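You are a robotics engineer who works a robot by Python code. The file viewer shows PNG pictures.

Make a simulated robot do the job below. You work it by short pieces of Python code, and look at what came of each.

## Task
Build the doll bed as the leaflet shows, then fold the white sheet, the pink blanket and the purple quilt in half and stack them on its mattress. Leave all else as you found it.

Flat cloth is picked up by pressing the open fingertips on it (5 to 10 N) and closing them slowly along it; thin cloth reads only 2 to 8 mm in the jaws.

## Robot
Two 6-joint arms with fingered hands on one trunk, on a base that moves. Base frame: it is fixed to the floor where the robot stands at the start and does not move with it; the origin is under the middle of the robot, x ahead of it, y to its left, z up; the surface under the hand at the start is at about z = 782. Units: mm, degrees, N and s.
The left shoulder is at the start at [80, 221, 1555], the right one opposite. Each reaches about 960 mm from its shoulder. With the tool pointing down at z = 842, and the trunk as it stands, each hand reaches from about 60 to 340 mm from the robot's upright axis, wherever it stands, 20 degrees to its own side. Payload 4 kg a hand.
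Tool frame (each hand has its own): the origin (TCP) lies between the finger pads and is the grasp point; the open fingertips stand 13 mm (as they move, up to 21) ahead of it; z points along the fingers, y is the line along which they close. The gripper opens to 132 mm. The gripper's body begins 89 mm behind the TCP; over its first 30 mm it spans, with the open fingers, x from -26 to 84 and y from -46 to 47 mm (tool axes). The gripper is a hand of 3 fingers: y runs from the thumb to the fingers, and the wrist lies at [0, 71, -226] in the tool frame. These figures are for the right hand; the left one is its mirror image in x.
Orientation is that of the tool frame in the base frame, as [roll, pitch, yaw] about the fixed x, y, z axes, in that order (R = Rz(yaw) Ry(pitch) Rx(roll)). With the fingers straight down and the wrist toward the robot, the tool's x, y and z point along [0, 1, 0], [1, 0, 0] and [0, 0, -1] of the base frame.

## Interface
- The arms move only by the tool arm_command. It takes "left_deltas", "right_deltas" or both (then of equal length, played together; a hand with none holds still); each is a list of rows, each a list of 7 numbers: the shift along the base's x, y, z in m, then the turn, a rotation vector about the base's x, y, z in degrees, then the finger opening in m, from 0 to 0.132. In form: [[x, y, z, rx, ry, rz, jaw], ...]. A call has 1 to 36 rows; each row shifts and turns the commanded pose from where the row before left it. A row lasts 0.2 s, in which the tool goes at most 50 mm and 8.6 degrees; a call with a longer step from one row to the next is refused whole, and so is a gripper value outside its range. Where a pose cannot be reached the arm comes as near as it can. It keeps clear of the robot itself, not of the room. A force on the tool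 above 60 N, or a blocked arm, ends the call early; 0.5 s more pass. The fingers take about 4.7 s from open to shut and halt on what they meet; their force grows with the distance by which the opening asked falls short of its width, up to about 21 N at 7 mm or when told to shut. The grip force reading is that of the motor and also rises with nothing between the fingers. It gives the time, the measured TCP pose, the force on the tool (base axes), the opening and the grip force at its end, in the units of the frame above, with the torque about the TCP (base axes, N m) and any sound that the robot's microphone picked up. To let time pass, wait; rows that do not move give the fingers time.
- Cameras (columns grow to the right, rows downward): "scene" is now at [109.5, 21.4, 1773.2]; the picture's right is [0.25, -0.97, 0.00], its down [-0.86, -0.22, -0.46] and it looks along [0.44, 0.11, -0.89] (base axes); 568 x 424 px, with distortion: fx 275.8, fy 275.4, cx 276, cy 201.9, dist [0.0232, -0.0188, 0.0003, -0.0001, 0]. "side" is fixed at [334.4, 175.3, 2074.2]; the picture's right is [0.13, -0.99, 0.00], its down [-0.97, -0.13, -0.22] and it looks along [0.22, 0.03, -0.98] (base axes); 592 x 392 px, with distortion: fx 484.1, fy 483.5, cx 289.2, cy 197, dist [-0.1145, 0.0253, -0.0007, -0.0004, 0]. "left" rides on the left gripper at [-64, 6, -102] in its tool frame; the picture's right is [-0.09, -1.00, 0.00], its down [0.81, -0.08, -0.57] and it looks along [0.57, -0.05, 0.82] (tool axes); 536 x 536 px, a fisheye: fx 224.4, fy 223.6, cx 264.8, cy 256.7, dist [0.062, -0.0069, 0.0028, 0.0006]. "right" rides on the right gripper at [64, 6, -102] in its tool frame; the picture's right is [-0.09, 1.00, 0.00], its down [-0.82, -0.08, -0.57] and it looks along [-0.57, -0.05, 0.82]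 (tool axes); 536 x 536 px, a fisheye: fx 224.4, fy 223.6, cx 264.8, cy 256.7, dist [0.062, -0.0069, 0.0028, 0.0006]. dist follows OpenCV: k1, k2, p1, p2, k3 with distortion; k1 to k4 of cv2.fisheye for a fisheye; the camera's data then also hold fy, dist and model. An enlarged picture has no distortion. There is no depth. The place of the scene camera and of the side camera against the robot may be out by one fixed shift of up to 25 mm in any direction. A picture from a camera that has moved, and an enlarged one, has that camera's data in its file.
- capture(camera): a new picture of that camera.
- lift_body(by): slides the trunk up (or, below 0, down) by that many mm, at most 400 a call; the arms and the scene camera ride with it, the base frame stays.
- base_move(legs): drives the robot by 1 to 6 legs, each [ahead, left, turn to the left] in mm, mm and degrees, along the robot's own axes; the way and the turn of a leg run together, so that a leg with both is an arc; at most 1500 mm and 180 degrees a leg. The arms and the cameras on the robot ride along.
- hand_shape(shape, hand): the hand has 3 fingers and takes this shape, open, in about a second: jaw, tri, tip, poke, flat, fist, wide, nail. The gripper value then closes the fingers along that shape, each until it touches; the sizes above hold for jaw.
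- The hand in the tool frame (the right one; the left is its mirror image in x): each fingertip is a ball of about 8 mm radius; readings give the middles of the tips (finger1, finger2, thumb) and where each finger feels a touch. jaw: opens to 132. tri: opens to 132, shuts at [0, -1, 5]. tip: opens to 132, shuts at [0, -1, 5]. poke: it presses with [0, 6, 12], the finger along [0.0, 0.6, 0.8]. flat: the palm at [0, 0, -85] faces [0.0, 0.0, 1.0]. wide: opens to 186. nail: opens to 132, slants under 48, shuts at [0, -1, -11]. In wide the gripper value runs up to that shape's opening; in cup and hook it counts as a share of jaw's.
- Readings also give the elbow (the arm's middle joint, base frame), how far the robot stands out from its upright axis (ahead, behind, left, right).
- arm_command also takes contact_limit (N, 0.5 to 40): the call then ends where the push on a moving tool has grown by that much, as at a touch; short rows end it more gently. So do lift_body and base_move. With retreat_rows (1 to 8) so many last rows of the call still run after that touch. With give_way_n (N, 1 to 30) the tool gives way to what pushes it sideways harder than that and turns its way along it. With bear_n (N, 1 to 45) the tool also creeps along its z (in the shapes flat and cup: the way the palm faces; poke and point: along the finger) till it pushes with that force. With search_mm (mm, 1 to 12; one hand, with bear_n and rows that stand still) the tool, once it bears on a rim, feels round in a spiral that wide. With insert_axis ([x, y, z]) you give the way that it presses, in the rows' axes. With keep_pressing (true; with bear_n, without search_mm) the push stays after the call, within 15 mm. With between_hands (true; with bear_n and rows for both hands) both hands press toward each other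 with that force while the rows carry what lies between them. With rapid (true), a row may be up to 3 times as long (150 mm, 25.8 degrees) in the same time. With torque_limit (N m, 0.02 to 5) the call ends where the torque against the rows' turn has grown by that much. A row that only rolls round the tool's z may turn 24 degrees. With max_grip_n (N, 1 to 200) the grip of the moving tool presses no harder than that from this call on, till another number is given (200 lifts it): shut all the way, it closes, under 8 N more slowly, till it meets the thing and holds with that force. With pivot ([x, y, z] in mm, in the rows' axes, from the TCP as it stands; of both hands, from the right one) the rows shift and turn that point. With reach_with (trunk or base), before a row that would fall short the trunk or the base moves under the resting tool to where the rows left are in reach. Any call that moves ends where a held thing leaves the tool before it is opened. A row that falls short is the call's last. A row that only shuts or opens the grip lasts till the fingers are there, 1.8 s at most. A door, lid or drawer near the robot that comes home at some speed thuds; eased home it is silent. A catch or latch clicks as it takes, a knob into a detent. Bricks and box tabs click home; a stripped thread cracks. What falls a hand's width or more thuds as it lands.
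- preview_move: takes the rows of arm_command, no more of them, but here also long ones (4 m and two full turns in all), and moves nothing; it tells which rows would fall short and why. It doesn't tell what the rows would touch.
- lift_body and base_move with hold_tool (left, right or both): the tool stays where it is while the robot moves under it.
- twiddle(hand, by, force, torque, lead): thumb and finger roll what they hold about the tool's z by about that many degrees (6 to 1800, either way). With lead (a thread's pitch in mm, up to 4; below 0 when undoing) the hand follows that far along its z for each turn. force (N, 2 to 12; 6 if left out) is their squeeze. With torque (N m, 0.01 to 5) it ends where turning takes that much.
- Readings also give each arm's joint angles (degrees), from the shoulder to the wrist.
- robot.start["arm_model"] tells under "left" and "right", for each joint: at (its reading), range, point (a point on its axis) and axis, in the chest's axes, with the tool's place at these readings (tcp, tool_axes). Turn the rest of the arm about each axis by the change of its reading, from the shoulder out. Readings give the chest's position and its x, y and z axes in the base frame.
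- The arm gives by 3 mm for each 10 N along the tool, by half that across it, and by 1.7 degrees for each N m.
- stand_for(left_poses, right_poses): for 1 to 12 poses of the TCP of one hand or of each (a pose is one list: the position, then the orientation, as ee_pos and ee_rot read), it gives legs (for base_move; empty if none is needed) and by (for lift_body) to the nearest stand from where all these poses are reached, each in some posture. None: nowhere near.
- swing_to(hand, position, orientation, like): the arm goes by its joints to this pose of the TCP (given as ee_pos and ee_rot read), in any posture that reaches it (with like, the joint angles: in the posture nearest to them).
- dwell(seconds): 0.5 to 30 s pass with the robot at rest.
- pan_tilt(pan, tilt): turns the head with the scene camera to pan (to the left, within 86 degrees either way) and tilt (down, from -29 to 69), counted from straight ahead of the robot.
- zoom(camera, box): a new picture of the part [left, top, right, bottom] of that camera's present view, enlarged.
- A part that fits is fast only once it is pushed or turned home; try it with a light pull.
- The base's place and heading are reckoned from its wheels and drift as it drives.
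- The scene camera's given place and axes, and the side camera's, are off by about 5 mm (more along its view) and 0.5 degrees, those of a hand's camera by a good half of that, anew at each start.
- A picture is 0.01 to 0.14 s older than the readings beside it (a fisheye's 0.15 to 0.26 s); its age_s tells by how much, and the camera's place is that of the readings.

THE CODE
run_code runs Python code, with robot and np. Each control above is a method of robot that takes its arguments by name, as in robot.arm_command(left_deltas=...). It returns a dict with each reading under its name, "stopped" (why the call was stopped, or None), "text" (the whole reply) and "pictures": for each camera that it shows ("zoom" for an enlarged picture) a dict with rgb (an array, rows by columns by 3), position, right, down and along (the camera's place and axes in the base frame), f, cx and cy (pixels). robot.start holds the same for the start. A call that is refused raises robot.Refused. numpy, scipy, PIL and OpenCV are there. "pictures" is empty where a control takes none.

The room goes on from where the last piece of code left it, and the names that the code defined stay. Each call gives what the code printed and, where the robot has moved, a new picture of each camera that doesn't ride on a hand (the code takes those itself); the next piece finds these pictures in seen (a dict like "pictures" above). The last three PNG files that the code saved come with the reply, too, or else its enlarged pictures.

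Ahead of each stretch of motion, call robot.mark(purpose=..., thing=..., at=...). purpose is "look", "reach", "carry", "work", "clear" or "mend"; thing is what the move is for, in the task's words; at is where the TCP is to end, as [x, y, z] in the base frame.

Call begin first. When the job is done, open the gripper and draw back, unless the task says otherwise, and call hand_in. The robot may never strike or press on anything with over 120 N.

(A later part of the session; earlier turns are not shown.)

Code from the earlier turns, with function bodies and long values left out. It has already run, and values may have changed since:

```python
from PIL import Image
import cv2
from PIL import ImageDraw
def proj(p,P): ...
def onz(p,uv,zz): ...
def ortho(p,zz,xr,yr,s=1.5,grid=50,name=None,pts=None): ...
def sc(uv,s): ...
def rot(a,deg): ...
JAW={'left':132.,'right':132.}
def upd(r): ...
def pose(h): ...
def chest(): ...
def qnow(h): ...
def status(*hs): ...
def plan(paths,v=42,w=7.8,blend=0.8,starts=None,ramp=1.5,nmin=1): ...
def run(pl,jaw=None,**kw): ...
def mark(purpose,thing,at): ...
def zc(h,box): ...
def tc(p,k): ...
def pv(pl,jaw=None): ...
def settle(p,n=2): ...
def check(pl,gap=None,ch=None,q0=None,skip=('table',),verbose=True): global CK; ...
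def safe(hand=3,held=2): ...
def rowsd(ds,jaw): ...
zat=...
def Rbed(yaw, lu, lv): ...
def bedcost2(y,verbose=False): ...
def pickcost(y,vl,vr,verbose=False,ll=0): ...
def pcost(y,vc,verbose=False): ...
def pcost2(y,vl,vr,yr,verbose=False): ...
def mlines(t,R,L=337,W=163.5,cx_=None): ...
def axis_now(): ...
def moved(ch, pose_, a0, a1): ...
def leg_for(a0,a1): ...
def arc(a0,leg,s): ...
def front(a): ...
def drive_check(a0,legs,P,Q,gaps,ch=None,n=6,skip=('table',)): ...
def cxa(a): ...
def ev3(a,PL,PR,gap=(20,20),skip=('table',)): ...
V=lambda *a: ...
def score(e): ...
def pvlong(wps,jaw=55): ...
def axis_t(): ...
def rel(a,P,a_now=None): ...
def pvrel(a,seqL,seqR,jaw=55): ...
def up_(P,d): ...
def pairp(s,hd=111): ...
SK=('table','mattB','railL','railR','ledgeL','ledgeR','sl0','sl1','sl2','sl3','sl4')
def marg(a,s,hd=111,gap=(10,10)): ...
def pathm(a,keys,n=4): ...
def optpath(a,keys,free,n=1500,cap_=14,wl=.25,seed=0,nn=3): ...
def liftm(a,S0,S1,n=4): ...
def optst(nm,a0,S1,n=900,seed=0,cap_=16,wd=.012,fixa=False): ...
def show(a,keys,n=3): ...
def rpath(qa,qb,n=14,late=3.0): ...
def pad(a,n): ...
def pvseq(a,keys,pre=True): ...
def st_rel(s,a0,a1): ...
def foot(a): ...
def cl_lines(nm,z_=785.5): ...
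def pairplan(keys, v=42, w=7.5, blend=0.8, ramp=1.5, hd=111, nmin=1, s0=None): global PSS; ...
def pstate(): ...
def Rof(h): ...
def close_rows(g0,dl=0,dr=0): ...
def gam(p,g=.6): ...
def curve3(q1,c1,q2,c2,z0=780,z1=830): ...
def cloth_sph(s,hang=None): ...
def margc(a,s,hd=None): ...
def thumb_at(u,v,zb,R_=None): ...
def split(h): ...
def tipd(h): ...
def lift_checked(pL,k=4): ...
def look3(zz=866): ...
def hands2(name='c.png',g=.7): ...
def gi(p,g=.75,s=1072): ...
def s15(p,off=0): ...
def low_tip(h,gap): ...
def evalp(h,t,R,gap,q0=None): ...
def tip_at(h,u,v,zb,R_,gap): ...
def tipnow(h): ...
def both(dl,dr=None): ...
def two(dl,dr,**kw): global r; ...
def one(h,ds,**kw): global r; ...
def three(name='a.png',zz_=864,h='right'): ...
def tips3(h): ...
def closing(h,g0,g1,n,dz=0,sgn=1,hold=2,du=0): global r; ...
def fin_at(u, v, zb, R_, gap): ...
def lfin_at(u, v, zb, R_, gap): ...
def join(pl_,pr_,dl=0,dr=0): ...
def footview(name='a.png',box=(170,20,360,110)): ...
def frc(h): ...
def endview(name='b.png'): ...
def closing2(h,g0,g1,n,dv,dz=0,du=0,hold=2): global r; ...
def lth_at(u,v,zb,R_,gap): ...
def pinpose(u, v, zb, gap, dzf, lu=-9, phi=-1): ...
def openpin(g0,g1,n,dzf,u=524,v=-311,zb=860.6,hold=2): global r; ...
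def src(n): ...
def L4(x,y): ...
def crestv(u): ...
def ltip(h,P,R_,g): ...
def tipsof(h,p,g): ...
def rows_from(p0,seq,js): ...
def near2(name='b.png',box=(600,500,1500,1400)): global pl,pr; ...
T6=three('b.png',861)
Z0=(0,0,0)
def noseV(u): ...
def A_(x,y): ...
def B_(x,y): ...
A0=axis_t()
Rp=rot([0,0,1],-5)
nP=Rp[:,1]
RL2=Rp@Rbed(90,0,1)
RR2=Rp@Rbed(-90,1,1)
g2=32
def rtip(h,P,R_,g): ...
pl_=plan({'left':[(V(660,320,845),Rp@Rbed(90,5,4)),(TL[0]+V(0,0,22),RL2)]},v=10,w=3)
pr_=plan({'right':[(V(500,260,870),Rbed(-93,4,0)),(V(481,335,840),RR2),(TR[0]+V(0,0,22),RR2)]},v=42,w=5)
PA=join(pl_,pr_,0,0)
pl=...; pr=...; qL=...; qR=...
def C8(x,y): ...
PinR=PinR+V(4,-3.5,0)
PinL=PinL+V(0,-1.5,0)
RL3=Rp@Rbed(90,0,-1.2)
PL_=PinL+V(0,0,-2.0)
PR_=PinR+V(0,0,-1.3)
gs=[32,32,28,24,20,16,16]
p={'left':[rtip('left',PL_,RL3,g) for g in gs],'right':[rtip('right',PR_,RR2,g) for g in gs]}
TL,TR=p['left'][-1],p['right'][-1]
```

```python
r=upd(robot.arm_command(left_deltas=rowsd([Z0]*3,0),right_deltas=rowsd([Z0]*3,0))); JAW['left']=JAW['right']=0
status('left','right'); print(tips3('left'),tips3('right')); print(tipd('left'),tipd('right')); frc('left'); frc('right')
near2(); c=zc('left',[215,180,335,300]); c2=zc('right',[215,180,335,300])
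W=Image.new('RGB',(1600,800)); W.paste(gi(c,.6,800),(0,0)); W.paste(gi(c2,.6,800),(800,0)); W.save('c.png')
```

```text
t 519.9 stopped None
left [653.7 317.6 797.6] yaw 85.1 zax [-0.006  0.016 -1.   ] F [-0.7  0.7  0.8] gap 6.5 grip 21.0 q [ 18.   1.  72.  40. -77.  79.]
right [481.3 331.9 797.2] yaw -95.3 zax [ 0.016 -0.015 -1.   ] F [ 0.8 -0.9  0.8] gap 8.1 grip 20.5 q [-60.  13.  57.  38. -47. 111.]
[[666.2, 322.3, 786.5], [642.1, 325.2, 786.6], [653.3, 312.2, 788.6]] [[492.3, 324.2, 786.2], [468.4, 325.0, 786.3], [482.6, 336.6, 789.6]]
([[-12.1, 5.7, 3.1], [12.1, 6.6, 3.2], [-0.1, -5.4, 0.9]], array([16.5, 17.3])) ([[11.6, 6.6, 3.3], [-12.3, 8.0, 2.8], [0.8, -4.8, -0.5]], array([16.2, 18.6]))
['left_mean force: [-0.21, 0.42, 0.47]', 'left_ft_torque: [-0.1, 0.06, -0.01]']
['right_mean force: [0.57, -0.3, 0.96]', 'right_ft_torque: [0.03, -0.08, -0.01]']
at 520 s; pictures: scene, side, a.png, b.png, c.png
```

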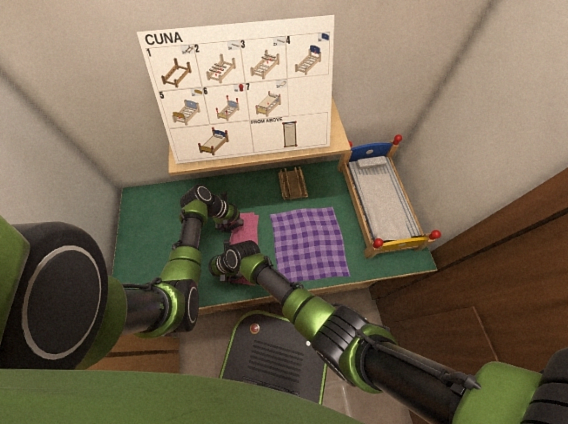

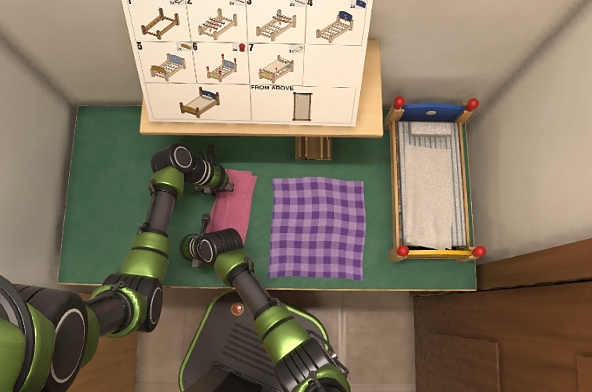

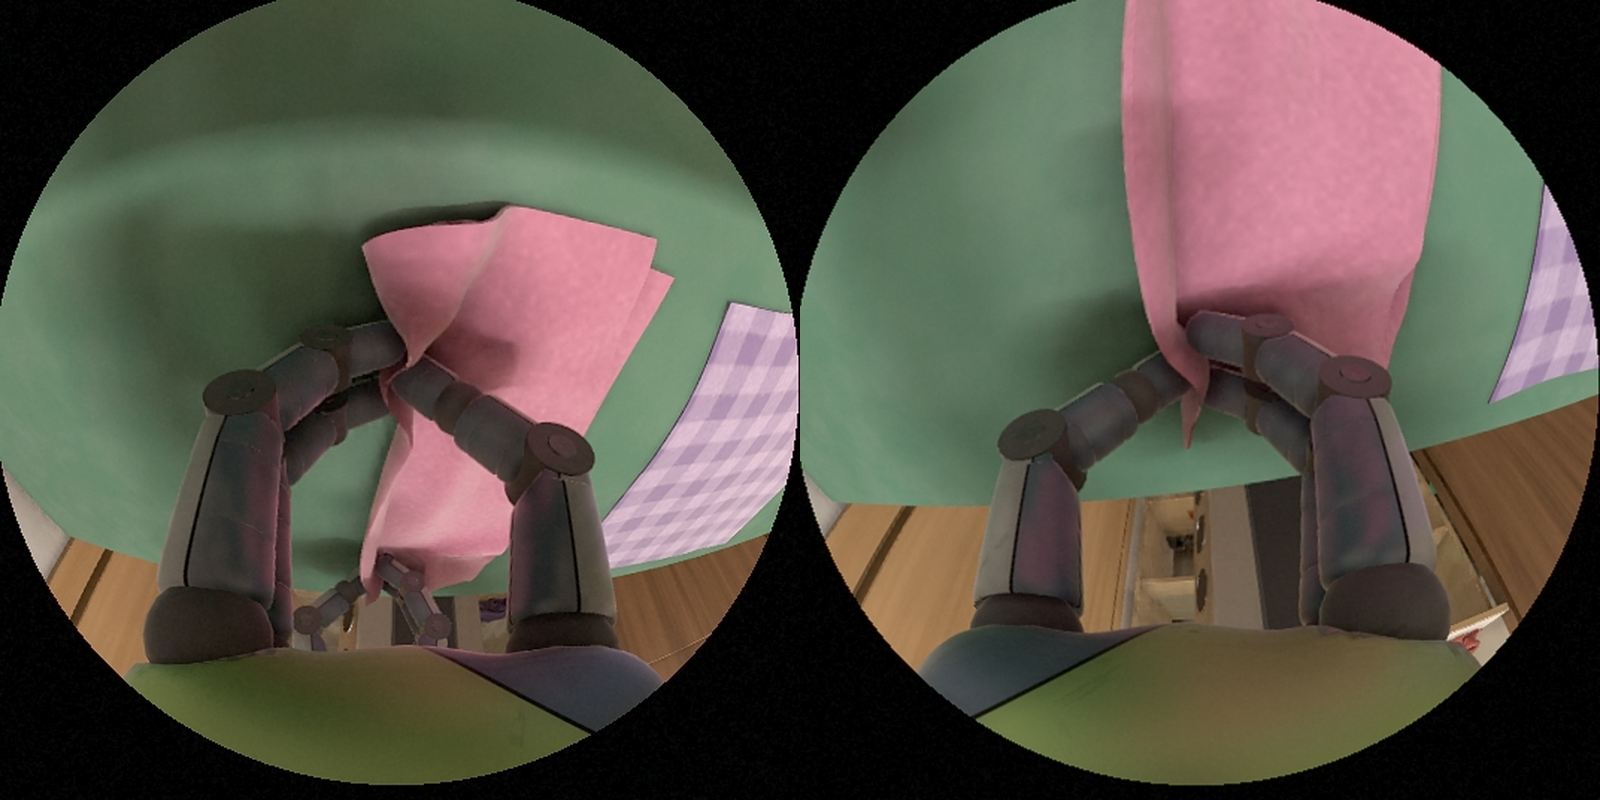

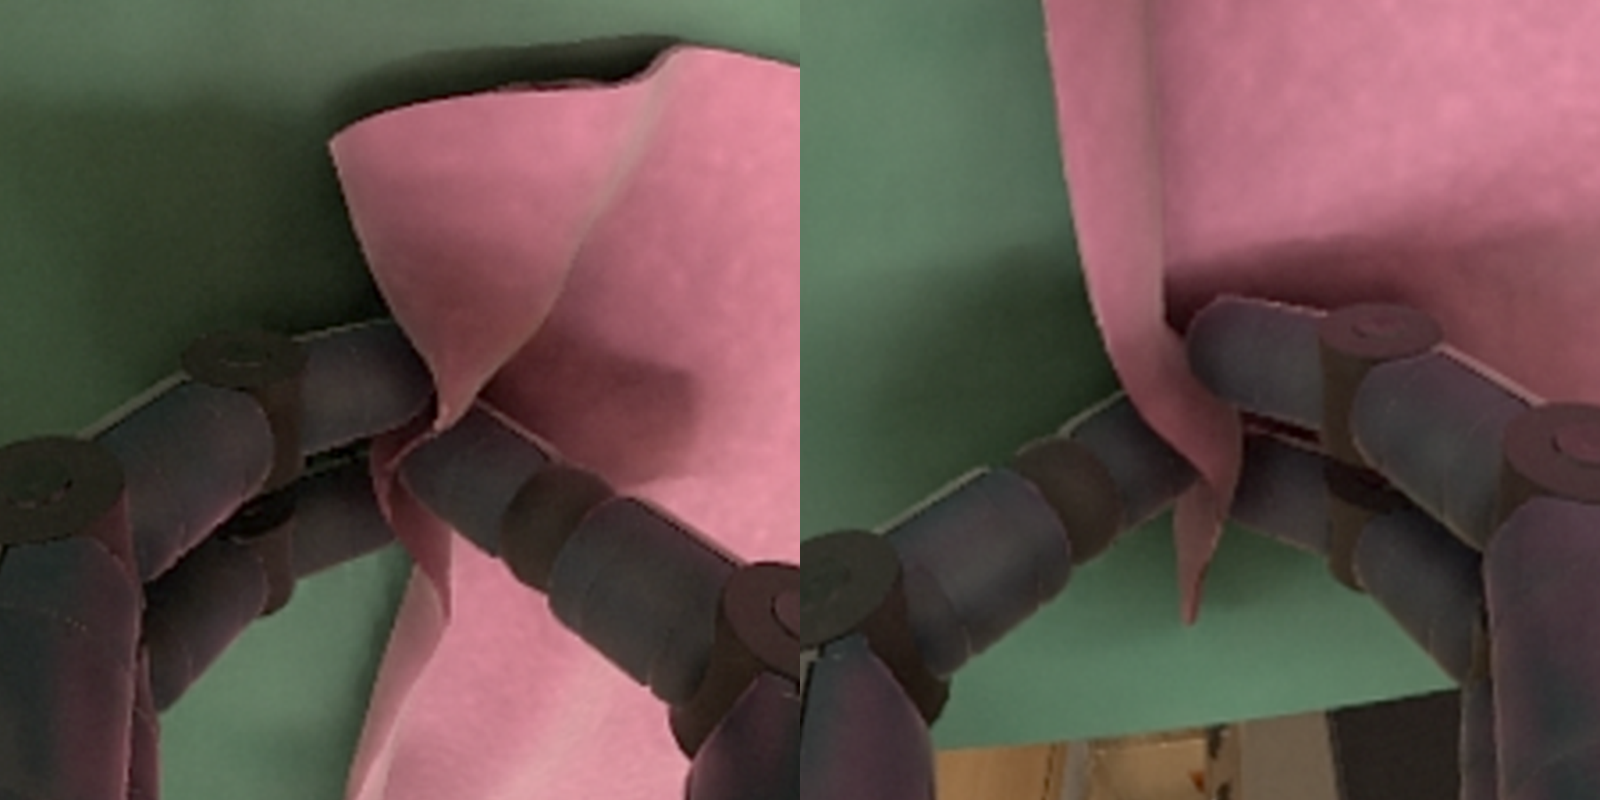

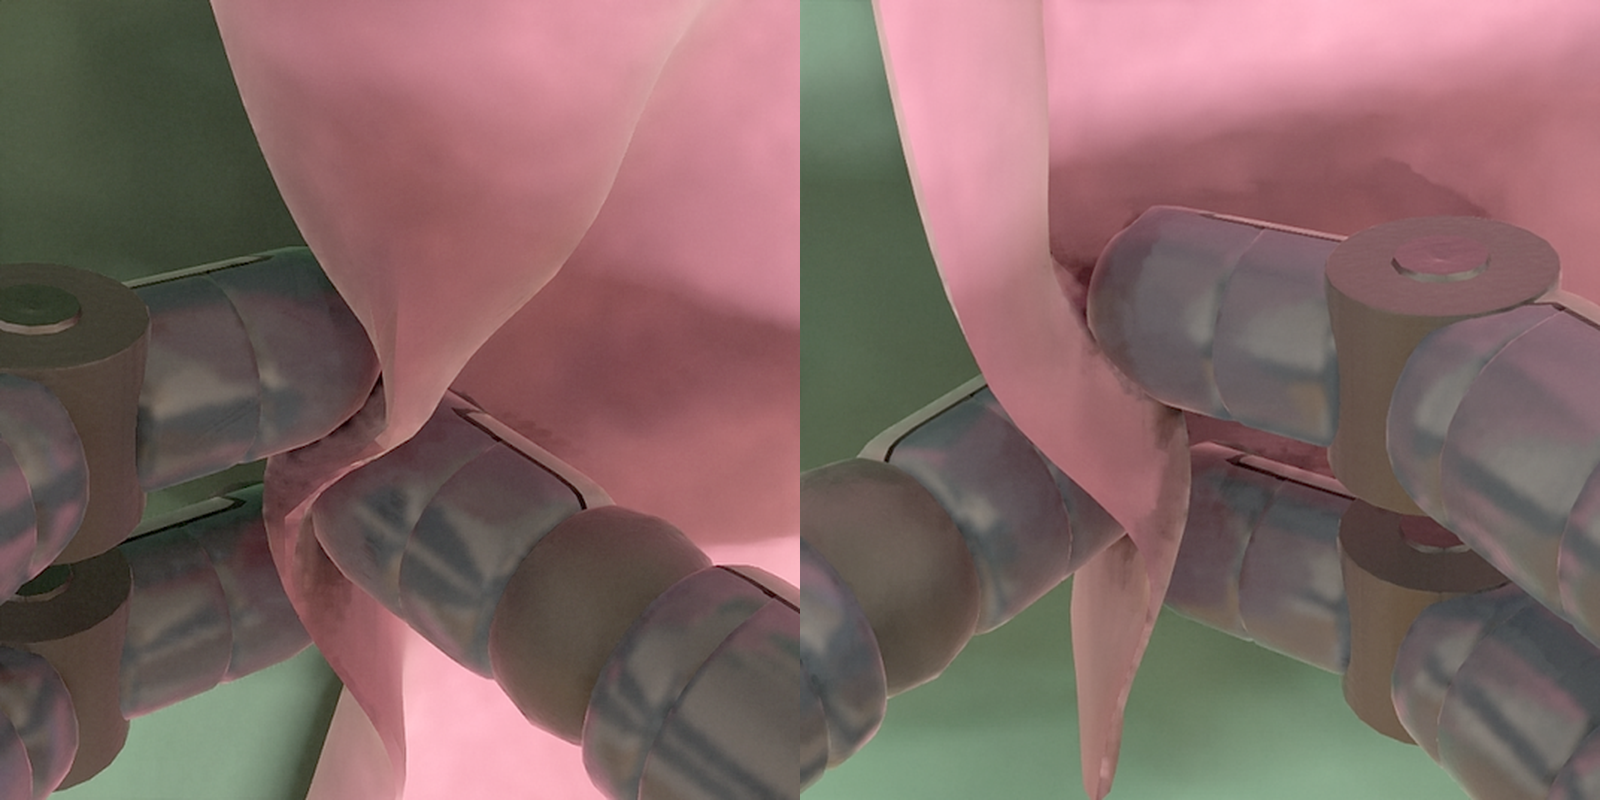

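```python
qL=tc(pl,'L'); qR=tc(pr,'R'); o0=ortho(qL,787,(560,740),(190,370),s=4,grid=25); o1=ortho(qR,787,(420,600),(190,370),s=4,grid=25)
b=zat('scene',V(470,280,790),40); o2=ortho(tc(b,'C'),787,(420,600),(190,370),s=4,grid=25)
W=Image.new('RGB',(o0.width*3,o0.height)); [W.paste(o,(i*o0.width,0)) for i,o in enumerate((o0,o1,o2))]; W.resize((1800,600),Image.LANCZOS).save('a.png')
PS,h0=pstate(); print(PS.round(1),h0)
```

```text
[567.5 324.8 789.4  -4.7  -0.4  -0.9   1.    0.8] 86.36056615176716
at 520 s; pictures: a.png
```

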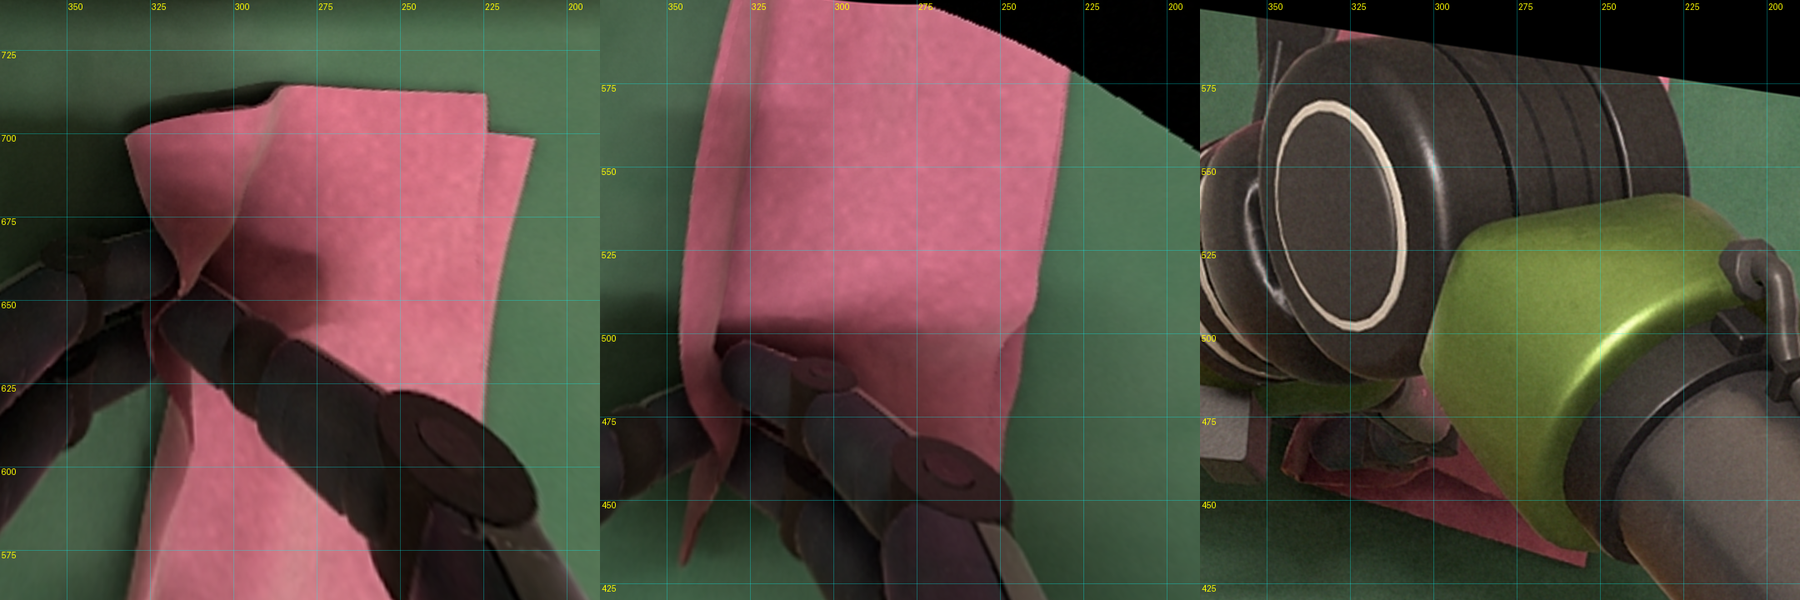

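```python
AB=[*axis_t(),1537]; HDm=h0; HANG=112
KU=[PS+V(0,-2,14,0,1,1,1,0),(569,312,838,-3,6,5,5,1),(572,280,882,0,12,10,9,2),(577,232,920,3,18,14,12,2)]
show(AB,[PS]+KU,2)
pU=pairplan(KU,v=20,w=4,hd=[h0,h0-.5,h0-1.5,h0-2,h0-2]); check(pU,0,skip=SK); print(safe())
if safe() and pv(pU):
    mark('mend','pink blanket',pU['right'][-1][0]); ok=lift_checked(pU,3)
    near2()
    a=zat('scene',V(577,232,860),60); b=zat('side',V(577,232,860),90)
    W=Image.new('RGB',(1800,680)); W.paste(gi(a,.8,900),(0,0)); W.paste(gi(b,.8,900),(900,0)); W.save('c.png')
```

```text
[568. 324. 796.  -5.   0.  -0.   1.   1.] 14 L 27 1 46 shelf13 86 shelf8 R 39 1 195 table13 212 shelf8 aa 41 cl 99 
[568. 323. 803.  -5.   1.   0.   2.   1.] 13 L 26 1 40 shelf13 80 shelf8 R 38 1 197 shelf13 211 shelf8 aa 40 cl 99 
[568. 317. 821.  -4.   3.   3.   3.   1.] 12 L 24 1 33 shelf13 70 shelf8 R 35 1 194 shelf13 207 shelf8 aa 37 cl 99 
[569. 312. 838.  -3.   6.   5.   5.   1.] 11 L 21 1 31 shelf13 62 shelf8 R 33 1 193 shelf13 205 shelf8 aa 34 cl 99 
[570. 296. 860.  -2.   9.   8.   7.   2.] 11 L 19 1 34 shelf13 56 shelf8 R 30 1 193 shelf13 192 shelf6 aa 32 cl 99 
[572. 280. 882.   0.  12.  10.   9.   2.] 10 L 16 1 42 shelf13 54 shelf8 R 27 1 195 shelf13 179 shelf6 aa 30 cl 169.7 rack30
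[574. 256. 901.   2.  15.  12.  10.   2.] 10 L 14 1 54 shelf13 57 shelf8 R 24 1 197 shelf13 168 shelf6 aa 29 cl 149.6 rack30
[577. 232. 920.   3.  18.  14.  12.   2.] 9 L 13 1 66 shelf12 60 shelf9 R 22 1 199 shelf13 159 shelf6 aa 28 cl 132.2 rack30
left 11 rows; joint margin (12, 9, 1) arm (32.3, 'shelf13', 3) hand (55.6, 'shelf8', 5) held (999,) dq 5 q end [ 11. -14. 102.  53. -64.  86.]
right 11 rows; joint margin (21, 10, 1) arm (190.7, 'shelf13', 4) hand (157.3, 'shelf6', 10) held (999,) dq 6 q end [-49.  -4.  99.  32. -71. 105.]
  arm to arm (25, 7, 43, 20)
True
["left joints allow a turn about the tool's z of: [160.0, -70.0]", "right joints allow a turn about the tool's z of: [30.0, -80.0]", 'stops so far: 1']
t 521.1 stopped None
left [653.6 310.4 835.7] yaw 86.4 zax [ 0.08  -0.066 -0.995] F [-0.2 -0.1  0. ] gap 5.9 grip 20.9 q [ 20.  -4.  83.  45. -79.  78.]
right [483.1 319.8 835.7] yaw -93.4 zax [ 0.069 -0.021 -0.997] F [ 0.4  0.2 -0.3] gap 7.8 grip 21.1 q [-60.   8.  70.  34. -53. 114.]
([[-12.1, 5.7, 3.1], [12.5, 7.2, 4.1], [-0.1, -5.4, 0.9]], array([16.5, 18.1])) ([[11.6, 6.6, 3.3], [-12.3, 6.2, 3.3], [0.8, -4.8, -0.5]], array([16.2, 17.5]))
["left joints allow a turn about the tool's z of: [230.0, -50.0]", "right joints allow a turn about the tool's z of: [50.0, -70.0]", 'stops so far: 1']
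t 523.4 stopped None
left [658.6 238.  927.9] yaw 93.0 zax [ 0.32  -0.212 -0.923] F [-0.3  0.1  0.6] gap 5.6 grip 20.9 q [ 11. -14. 103.  53. -64.  86.]
right [491.3 227.8 927.9] yaw -87.2 zax [ 0.206 -0.025 -0.978] F [1.  0.3 0.2] gap 7.8 grip 21.0 q [-49.  -4.  99.  32. -71. 106.]
['left_mean force: [-0.42, 0.08, 0.81]', 'right_mean force: [0.89, 0.15, 0.32]']
([[-12.1, 5.7, 3.1], [12.5, 7.2, 4.1], [0.1, -5.0, 0.9]], array([16.4, 17.7])) ([[11.6, 6.6, 3.3], [-12.3, 6.2, 3.3], [0.8, -4.8, -0.5]], array([16.2, 17.5]))
at 524 s; pictures: scene, side, a.png, b.png, c.png
```

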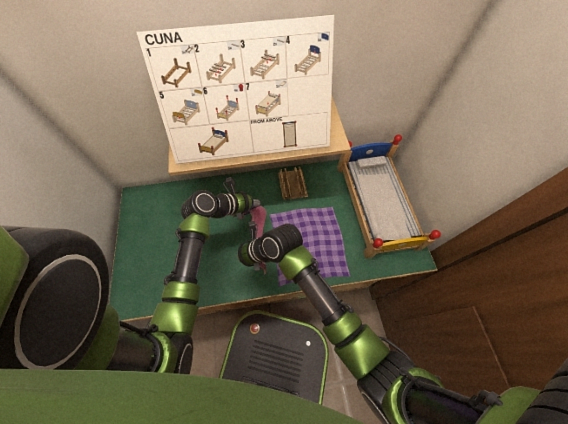

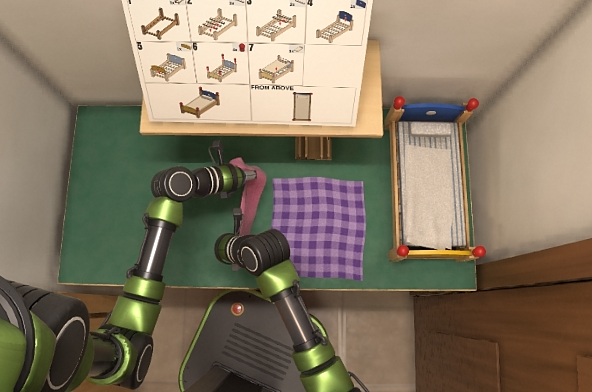

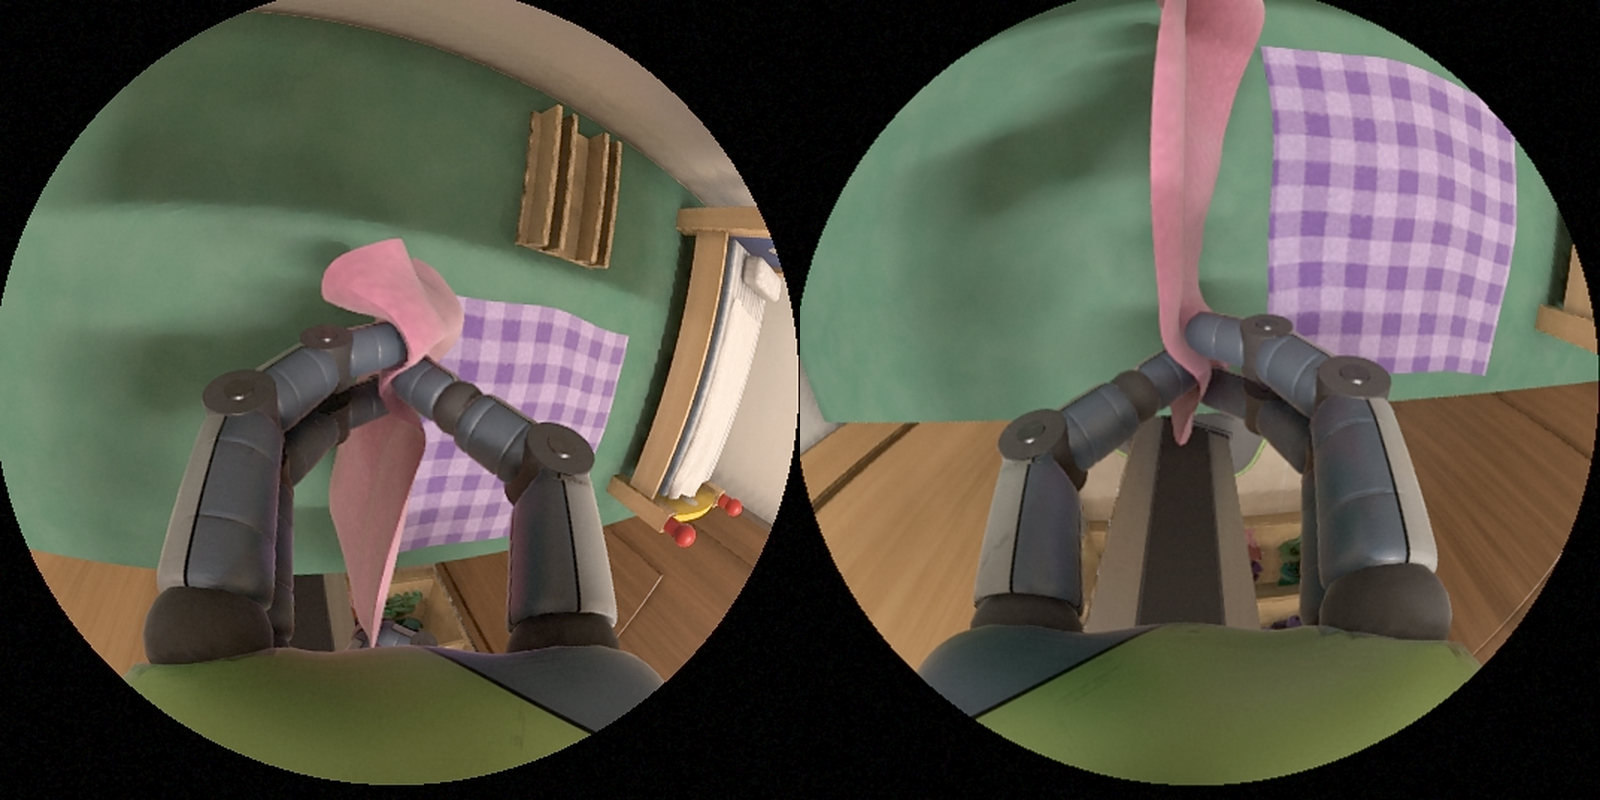

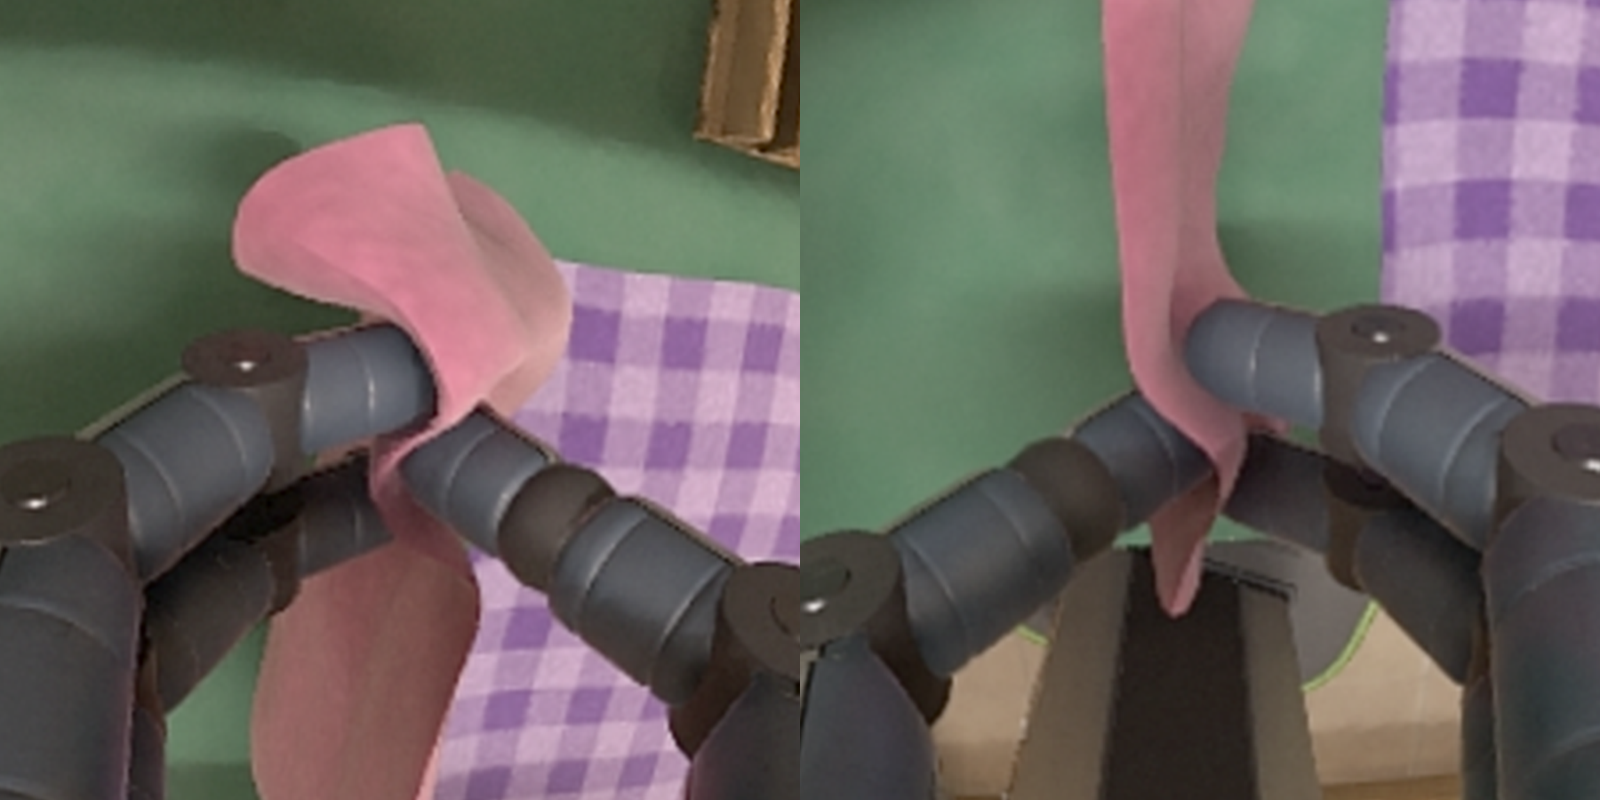

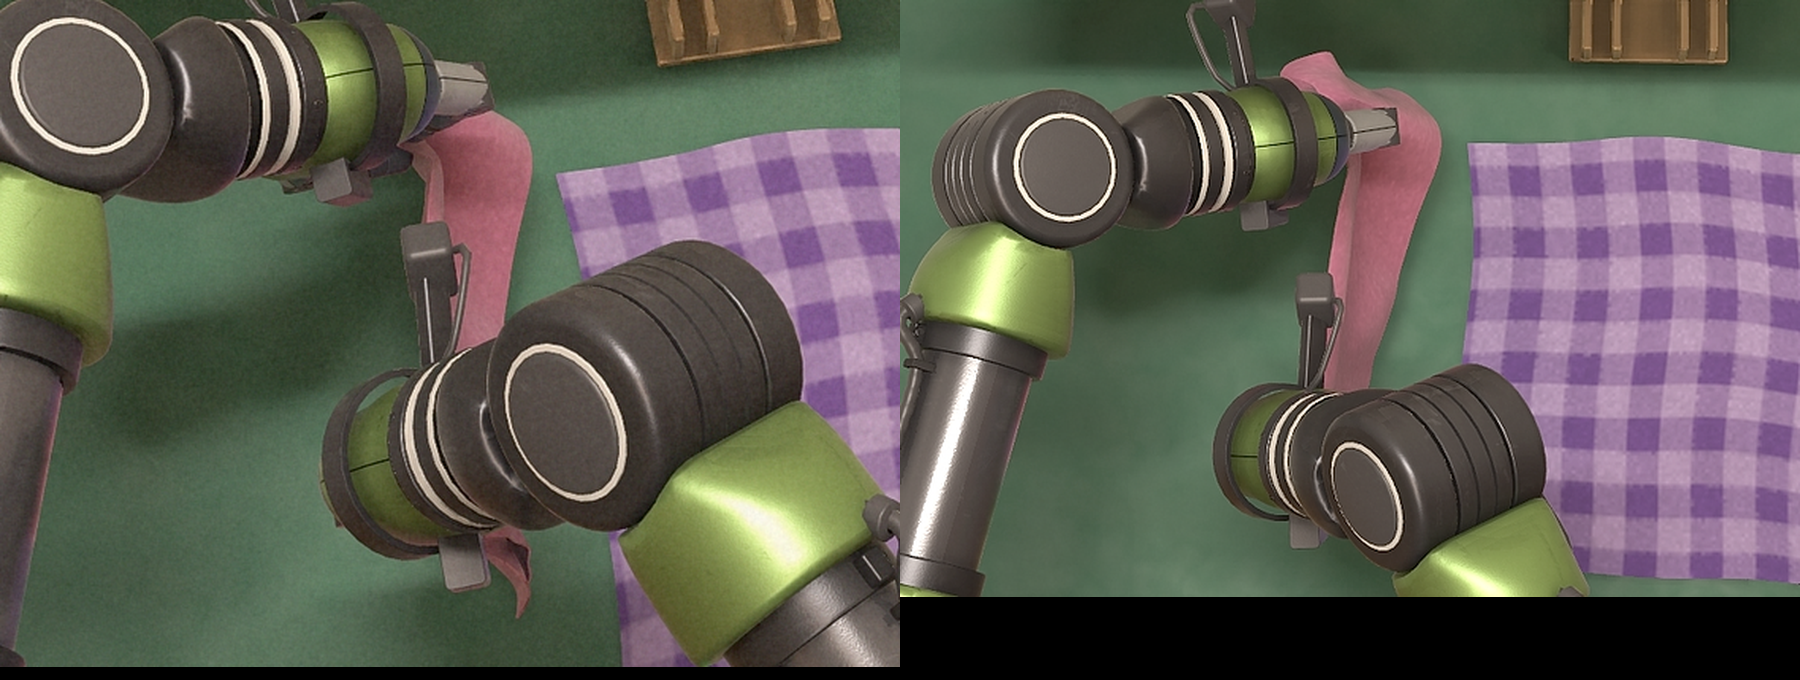

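```python
Acur=axis_t(); leg=leg_for(Acur,A0+V(-1.5,2,0)); print(leg)
drive_check(Acur,[leg],{h:pose(h) for h in ('left','right')},{h:qnow(h) for h in ('left','right')},{'left':6,'right':8},n=2,skip=SK)
mark('carry','pink blanket',pose('right')[0]+V(2,-142,0))
r=upd(robot.base_move(legs=[leg])); print(r['stopped'],axis_t()); status('left','right'); ch=chest(); print(ch[0]); print(tipd('left'),tipd('right'))
near2()
PS,h1=pstate(); HDm=h1; AN=[*axis_t(),1537]; print(PS.round(1),h1)
```

```text
[56.65960885767587, -130.1844474629662, 0.0]
[142.  169.  -22.6] front 423.4 [[(69.5, 'shelf12'), (59.9, 'shelf6')], [(198.8, 'shelf13'), (155.8, 'shelf6')]]
[143.1  98.  -22.6] front 424.5 [[(68.5, 'shelf12'), (59.8, 'shelf9')], [(183.5, 'rdoor5'), (154.9, 'shelf6')]]
None [143.38635702  95.03049958 -22.24761426]
t 526.6 stopped None
left [660.9  97.9 927.7] yaw 93.2 zax [ 0.32  -0.213 -0.923] F [-0.6  0.2  1. ] gap 5.6 grip 20.8 q [ 11. -14. 103.  53. -64.  86.]
right [493.5  87.4 928.3] yaw -87.1 zax [ 0.206 -0.025 -0.978] F [0.7 0.  0.6] gap 7.8 grip 20.7 q [-49.  -4.  99.  32. -71. 106.]
[ 146.83775762   96.93256    1536.7       ]
([[-12.1, 5.7, 3.1], [12.5, 7.2, 4.1], [0.1, -5.0, 0.9]], array([16.4, 17.7])) ([[11.6, 6.6, 3.3], [-12.3, 6.2, 3.3], [0.8, -4.8, -0.5]], array([16.2, 17.5]))
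[579.3  91.7 920.4   3.1  18.   14.   11.8   2.1] 84.30137644483825
at 527 s; pictures: scene, side, a.png, b.png
```

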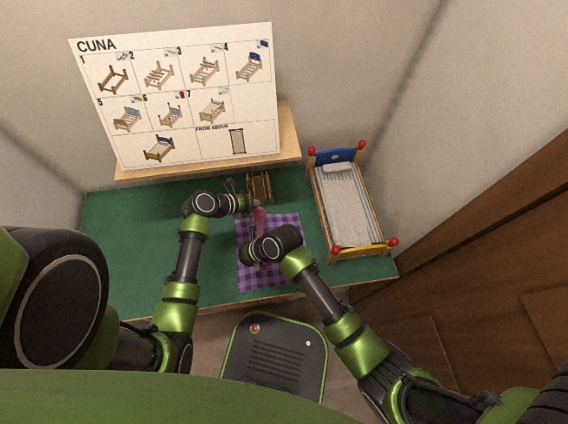

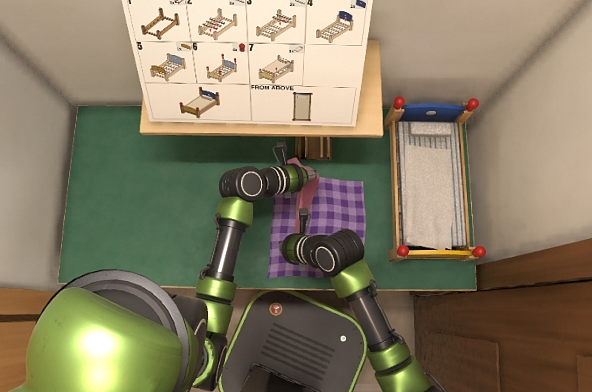

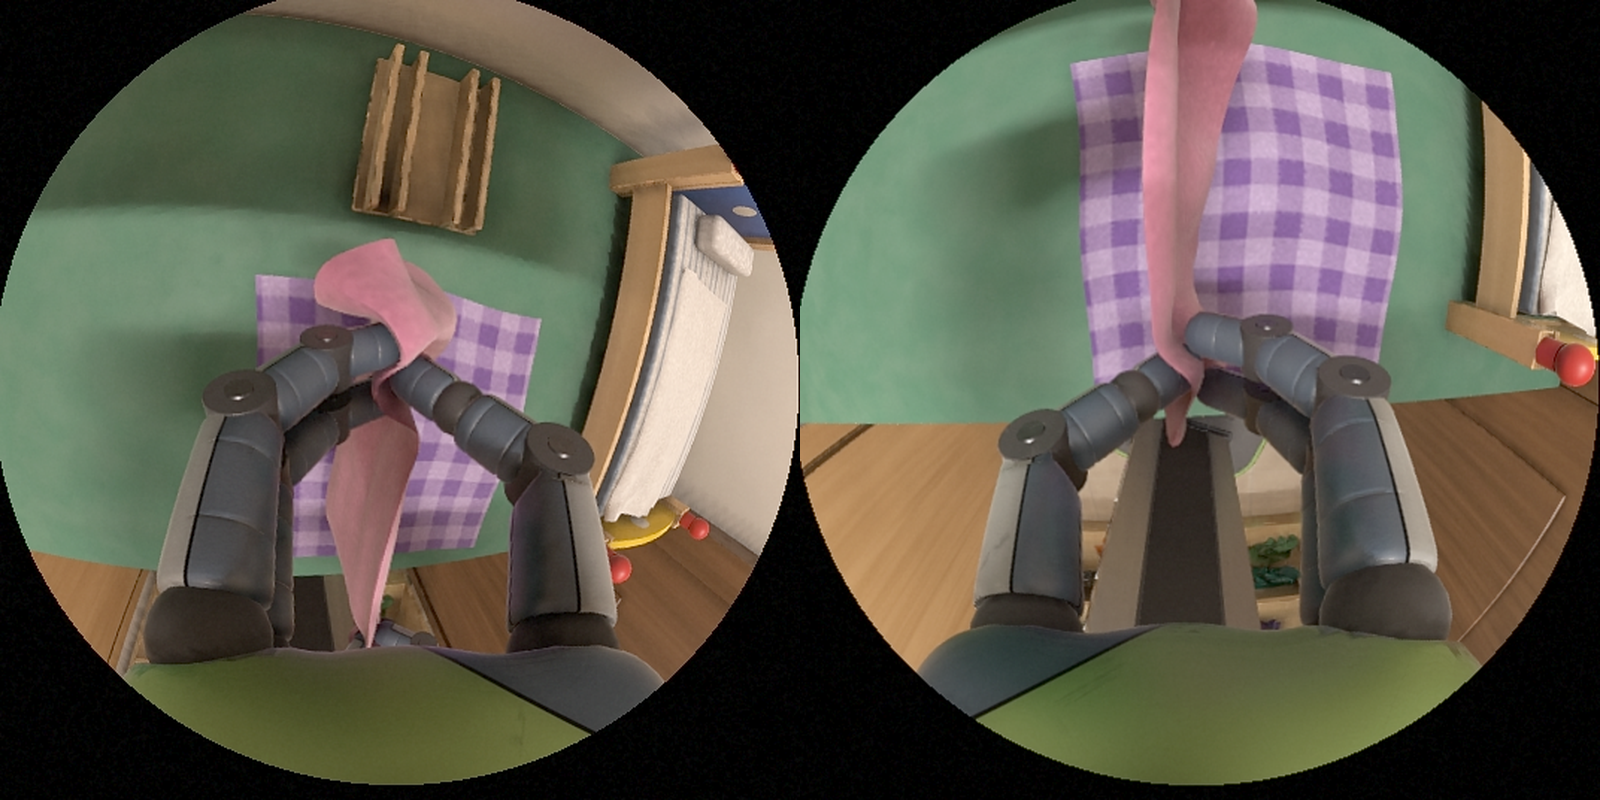

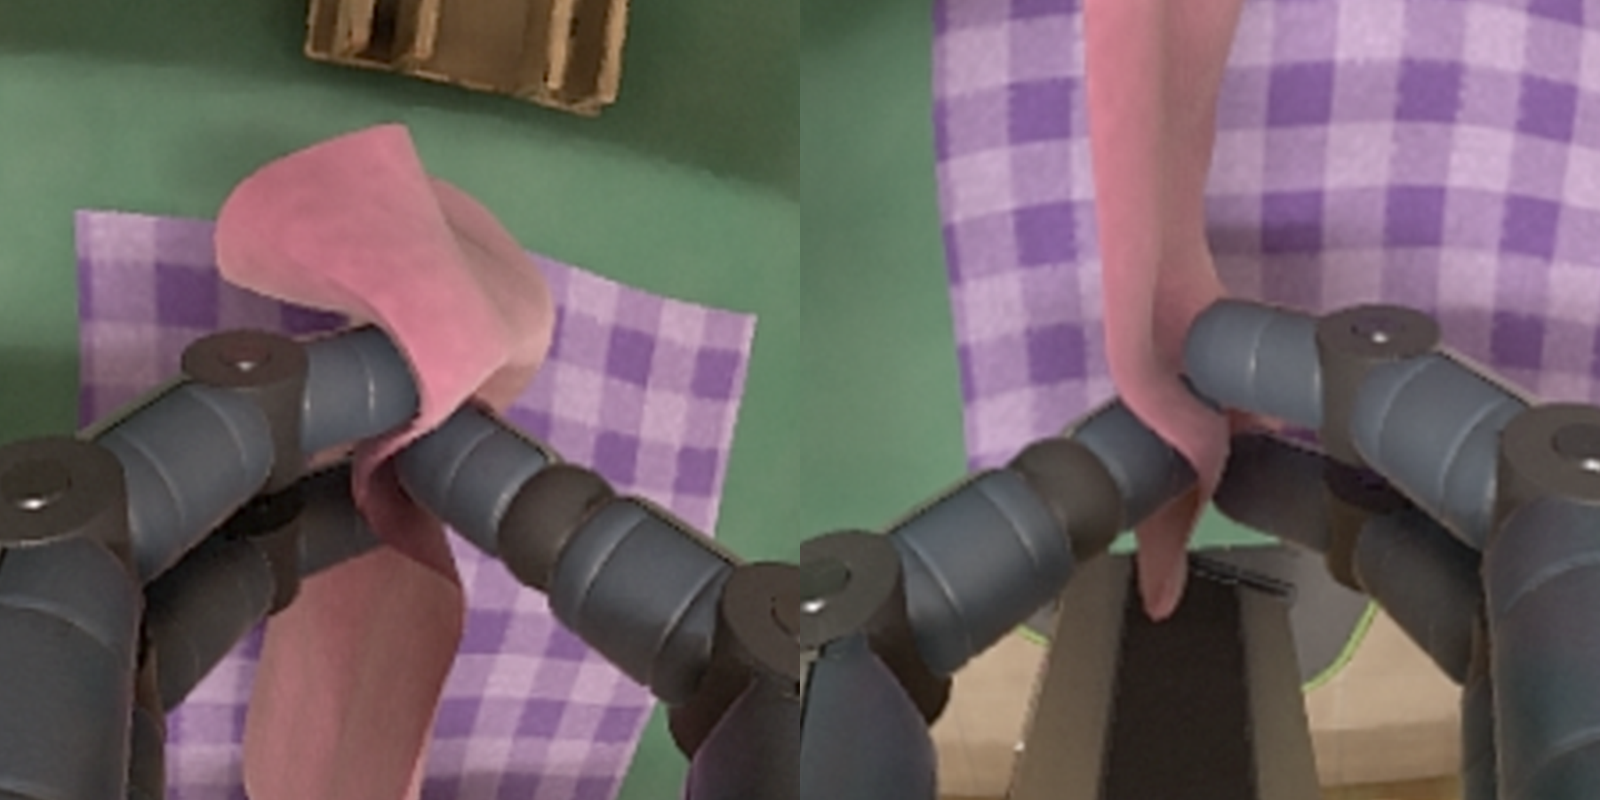

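```python
T8=three('a.png',861)
oA=np.array(ortho(tc(T6[1],'C'),861,(460,860),(-380,-130),s=2.6,grid=0).convert('L'),np.float32); oB=np.array(ortho(tc(T8[1],'C'),861,(460,860),(-380,-130),s=2.6,grid=0).convert('L'),np.float32)
for nm,(y0,y1,x0,x1) in {'pillow':(40,200,130,520),'knobNL':(890,980,50,160),'knobNR':(880,980,560,640)}.items():
    m=cv2.matchTemplate(oB[y0-20:y1+20,x0-20:min(x1+20,650)],oA[y0:y1,x0:x1-10],cv2.TM_CCOEFF_NORMED); k=np.unravel_index(m.argmax(),m.shape); print(nm,'du',-(k[0]-20)/2.6,'dv',-(k[1]-20)/2.6,m.max().round(2))
HANG=112
KC2=[(590,25,946,6,20,18,14,2),(610,-52,968,8,20,38,17,8),(642,-102,979,7,18,55,18,12),(647,-146,980,6,19,52,17,15),(644,-200,980,5,20,40,15,18),(638,-260,977,3,14,30,12,23),(635,-303,970,2,10,28,10,26)]
KD2=[(635,-300,952,2,10,30,9,28),(635,-280,930,1,11,32,8,30),(635,-252,906,1,11,33,7,30),(635,-226,886,0,12,33,6,27),(635,-209,874,0,13,32,6,24)]
show(AN,[PS]+KC2+KD2,2)
```

```text
pillow du -0.3846153846153846 dv -0.3846153846153846 0.99
knobNL du 1.1538461538461537 dv -0.3846153846153846 0.93
knobNR du 0.0 dv -0.3846153846153846 0.95
[585.  58. 933.   5.  19.  16.  13.   2.] 9 L 13 1 66 shelf12 48 shelf6 R 20 1 178 rdoor5 146 kNL21 aa 27 cl 34.6 rackB30
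[590.  25. 946.   6.  20.  18.  14.   2.] 10 L 14 1 67 shelf12 36 shelf6 R 19 1 174 rdoor5 118 kNL20 aa 30 cl 36.8 rackY30
[600. -14. 957.   7.  20.  28.  16.   5.] 14 L 15 1 66 shelf12 35 shelf6 R 19 1 174 rdoor5 91 kNL20 aa 42 cl 40.2 rackY30
[610. -52. 968.   8.  20.  38.  17.   8.] 17 L 17 1 64 shelf13 37 shelf6 R 19 1 174 rdoor5 68 kNL17 aa 55 cl 57.0 kNL1
[626. -77. 974.   8.  19.  46.  18.  10.] 21 L 21 1 47 shelf13 33 shelf10 R 21 1 175 rdoor5 60 kNL17 aa 67 cl 33.9 kNL1
[ 642. -102.  979.    7.   18.   55.   18.   12.] 20 L 25 1 43 shelf13 30 shelf1 R 22 4 175 rdoor5 65 kNL17 aa 80 cl 20.0 kNL1
[ 644. -124.  980.    6.   18.   54.   18.   14.] 16 L 27 1 36 shelf13 27 shelf1 R 21 4 174 rdoor5 66 kNL17 aa 74 cl 13.4 kNL1
[ 647. -146.  980.    6.   19.   52.   17.   15.] 14 L 29 1 31 shelf13 24 shelf1 R 20 4 170 rdoor13 69 kNL17 aa 67 cl 15.5 pNL0
[ 646. -173.  980.    6.   20.   46.   16.   16.] 10 L 31 1 21 shelf13 14 shelf10 R 18 4 151 rdoor13 72 kNL23 aa 53 cl 16.5 railL30
[ 644. -200.  980.    5.   20.   40.   15.   18.] 8 L 34 1 20 shelf13 10 shelf9 R 16 4 133 rdoor13 73 kNL25 aa 40 cl 21.0 foot0
[ 641. -230.  978.    4.   17.   35.   14.   20.] 2 L 39 1 7 shelf12 2 shelf8 R 15 4 117 rdoor13 76 kNL26 aa 32 cl 17.8 foot0
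[ 638. -260.  977.    3.   14.   30.   12.   23.] -5 L 46 1 -10 shelf12 15 shelf8 R 14 4 101 rdoor13 80 kNR17 aa 27 cl 99 
[ 636. -282.  974.    2.   12.   29.   11.   24.] -1 L 50 1 -3 shelf12 34 shelf8 R 14 4 88 rdoor13 66 kNR17 aa 28 cl 99 
[ 635. -303.  970.    2.   10.   28.   10.   26.] 6 L 51 2 13 shelf11 55 shelf8 R 14 4 75 rdoor13 56 kNR17 aa 29 cl 99 
[ 635. -302.  961.    2.   10.   29.   10.   27.] 5 L 48 2 10 shelf11 51 shelf8 R 16 4 81 rdoor13 50 kNR17 aa 28 cl 99 
[ 635. -300.  952.    2.   10.   30.    9.   28.] 4 L 46 2 9 shelf11 49 shelf8 R 17 4 88 rdoor13 46 kNR17 aa 27 cl 99 
[ 635. -290.  941.    2.   10.   31.    8.   29.] 3 L 45 2 7 shelf13 42 shelf8 R 20 4 103 rdoor13 45 kNR17 aa 25 cl 99 
[ 635. -280.  930.    1.   11.   32.    8.   30.] 0 L 44 2 0 shelf13 39 shelf8 R 22 4 118 rdoor13 50 kNR17 aa 23 cl 99 
[ 635. -266.  918.    1.   11.   32.    8.   30.] 0 L 43 2 -1 shelf13 37 shelf8 R 24 4 132 rdoor13 46 kNL27 aa 22 cl 99 
[ 635. -252.  906.    1.   11.   33.    7.   30.] 4 L 42 2 8 shelf13 41 shelf8 R 26 4 147 rdoor13 38 kNL27 aa 21 cl 99 
[ 635. -239.  896.    0.   12.   33.    6.   28.] 7 L 42 2 18 shelf13 48 shelf8 R 27 4 154 kNL11 36 kNL27 aa 20 cl 99 
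[ 635. -226.  886.    0.   12.   33.    6.   27.] 6 L 41 2 28 shelf13 51 pillowB17 R 28 1 147 kNL11 35 kNL28 aa 19 cl 99 
[ 635. -218.  880.    0.   12.   32.    6.   26.] 6 L 41 2 33 shelf13 51 pillowB17 R 28 1 142 kNL11 35 kNL28 aa 19 cl 99 
[ 635. -209.  874.    0.   13.   32.    6.   24.] 6 L 41 2 39 shelf13 51 pillowB17 R 29 1 138 kNL11 34 kNL0 aa 19 cl 99
at 527 s; pictures: a.png
```

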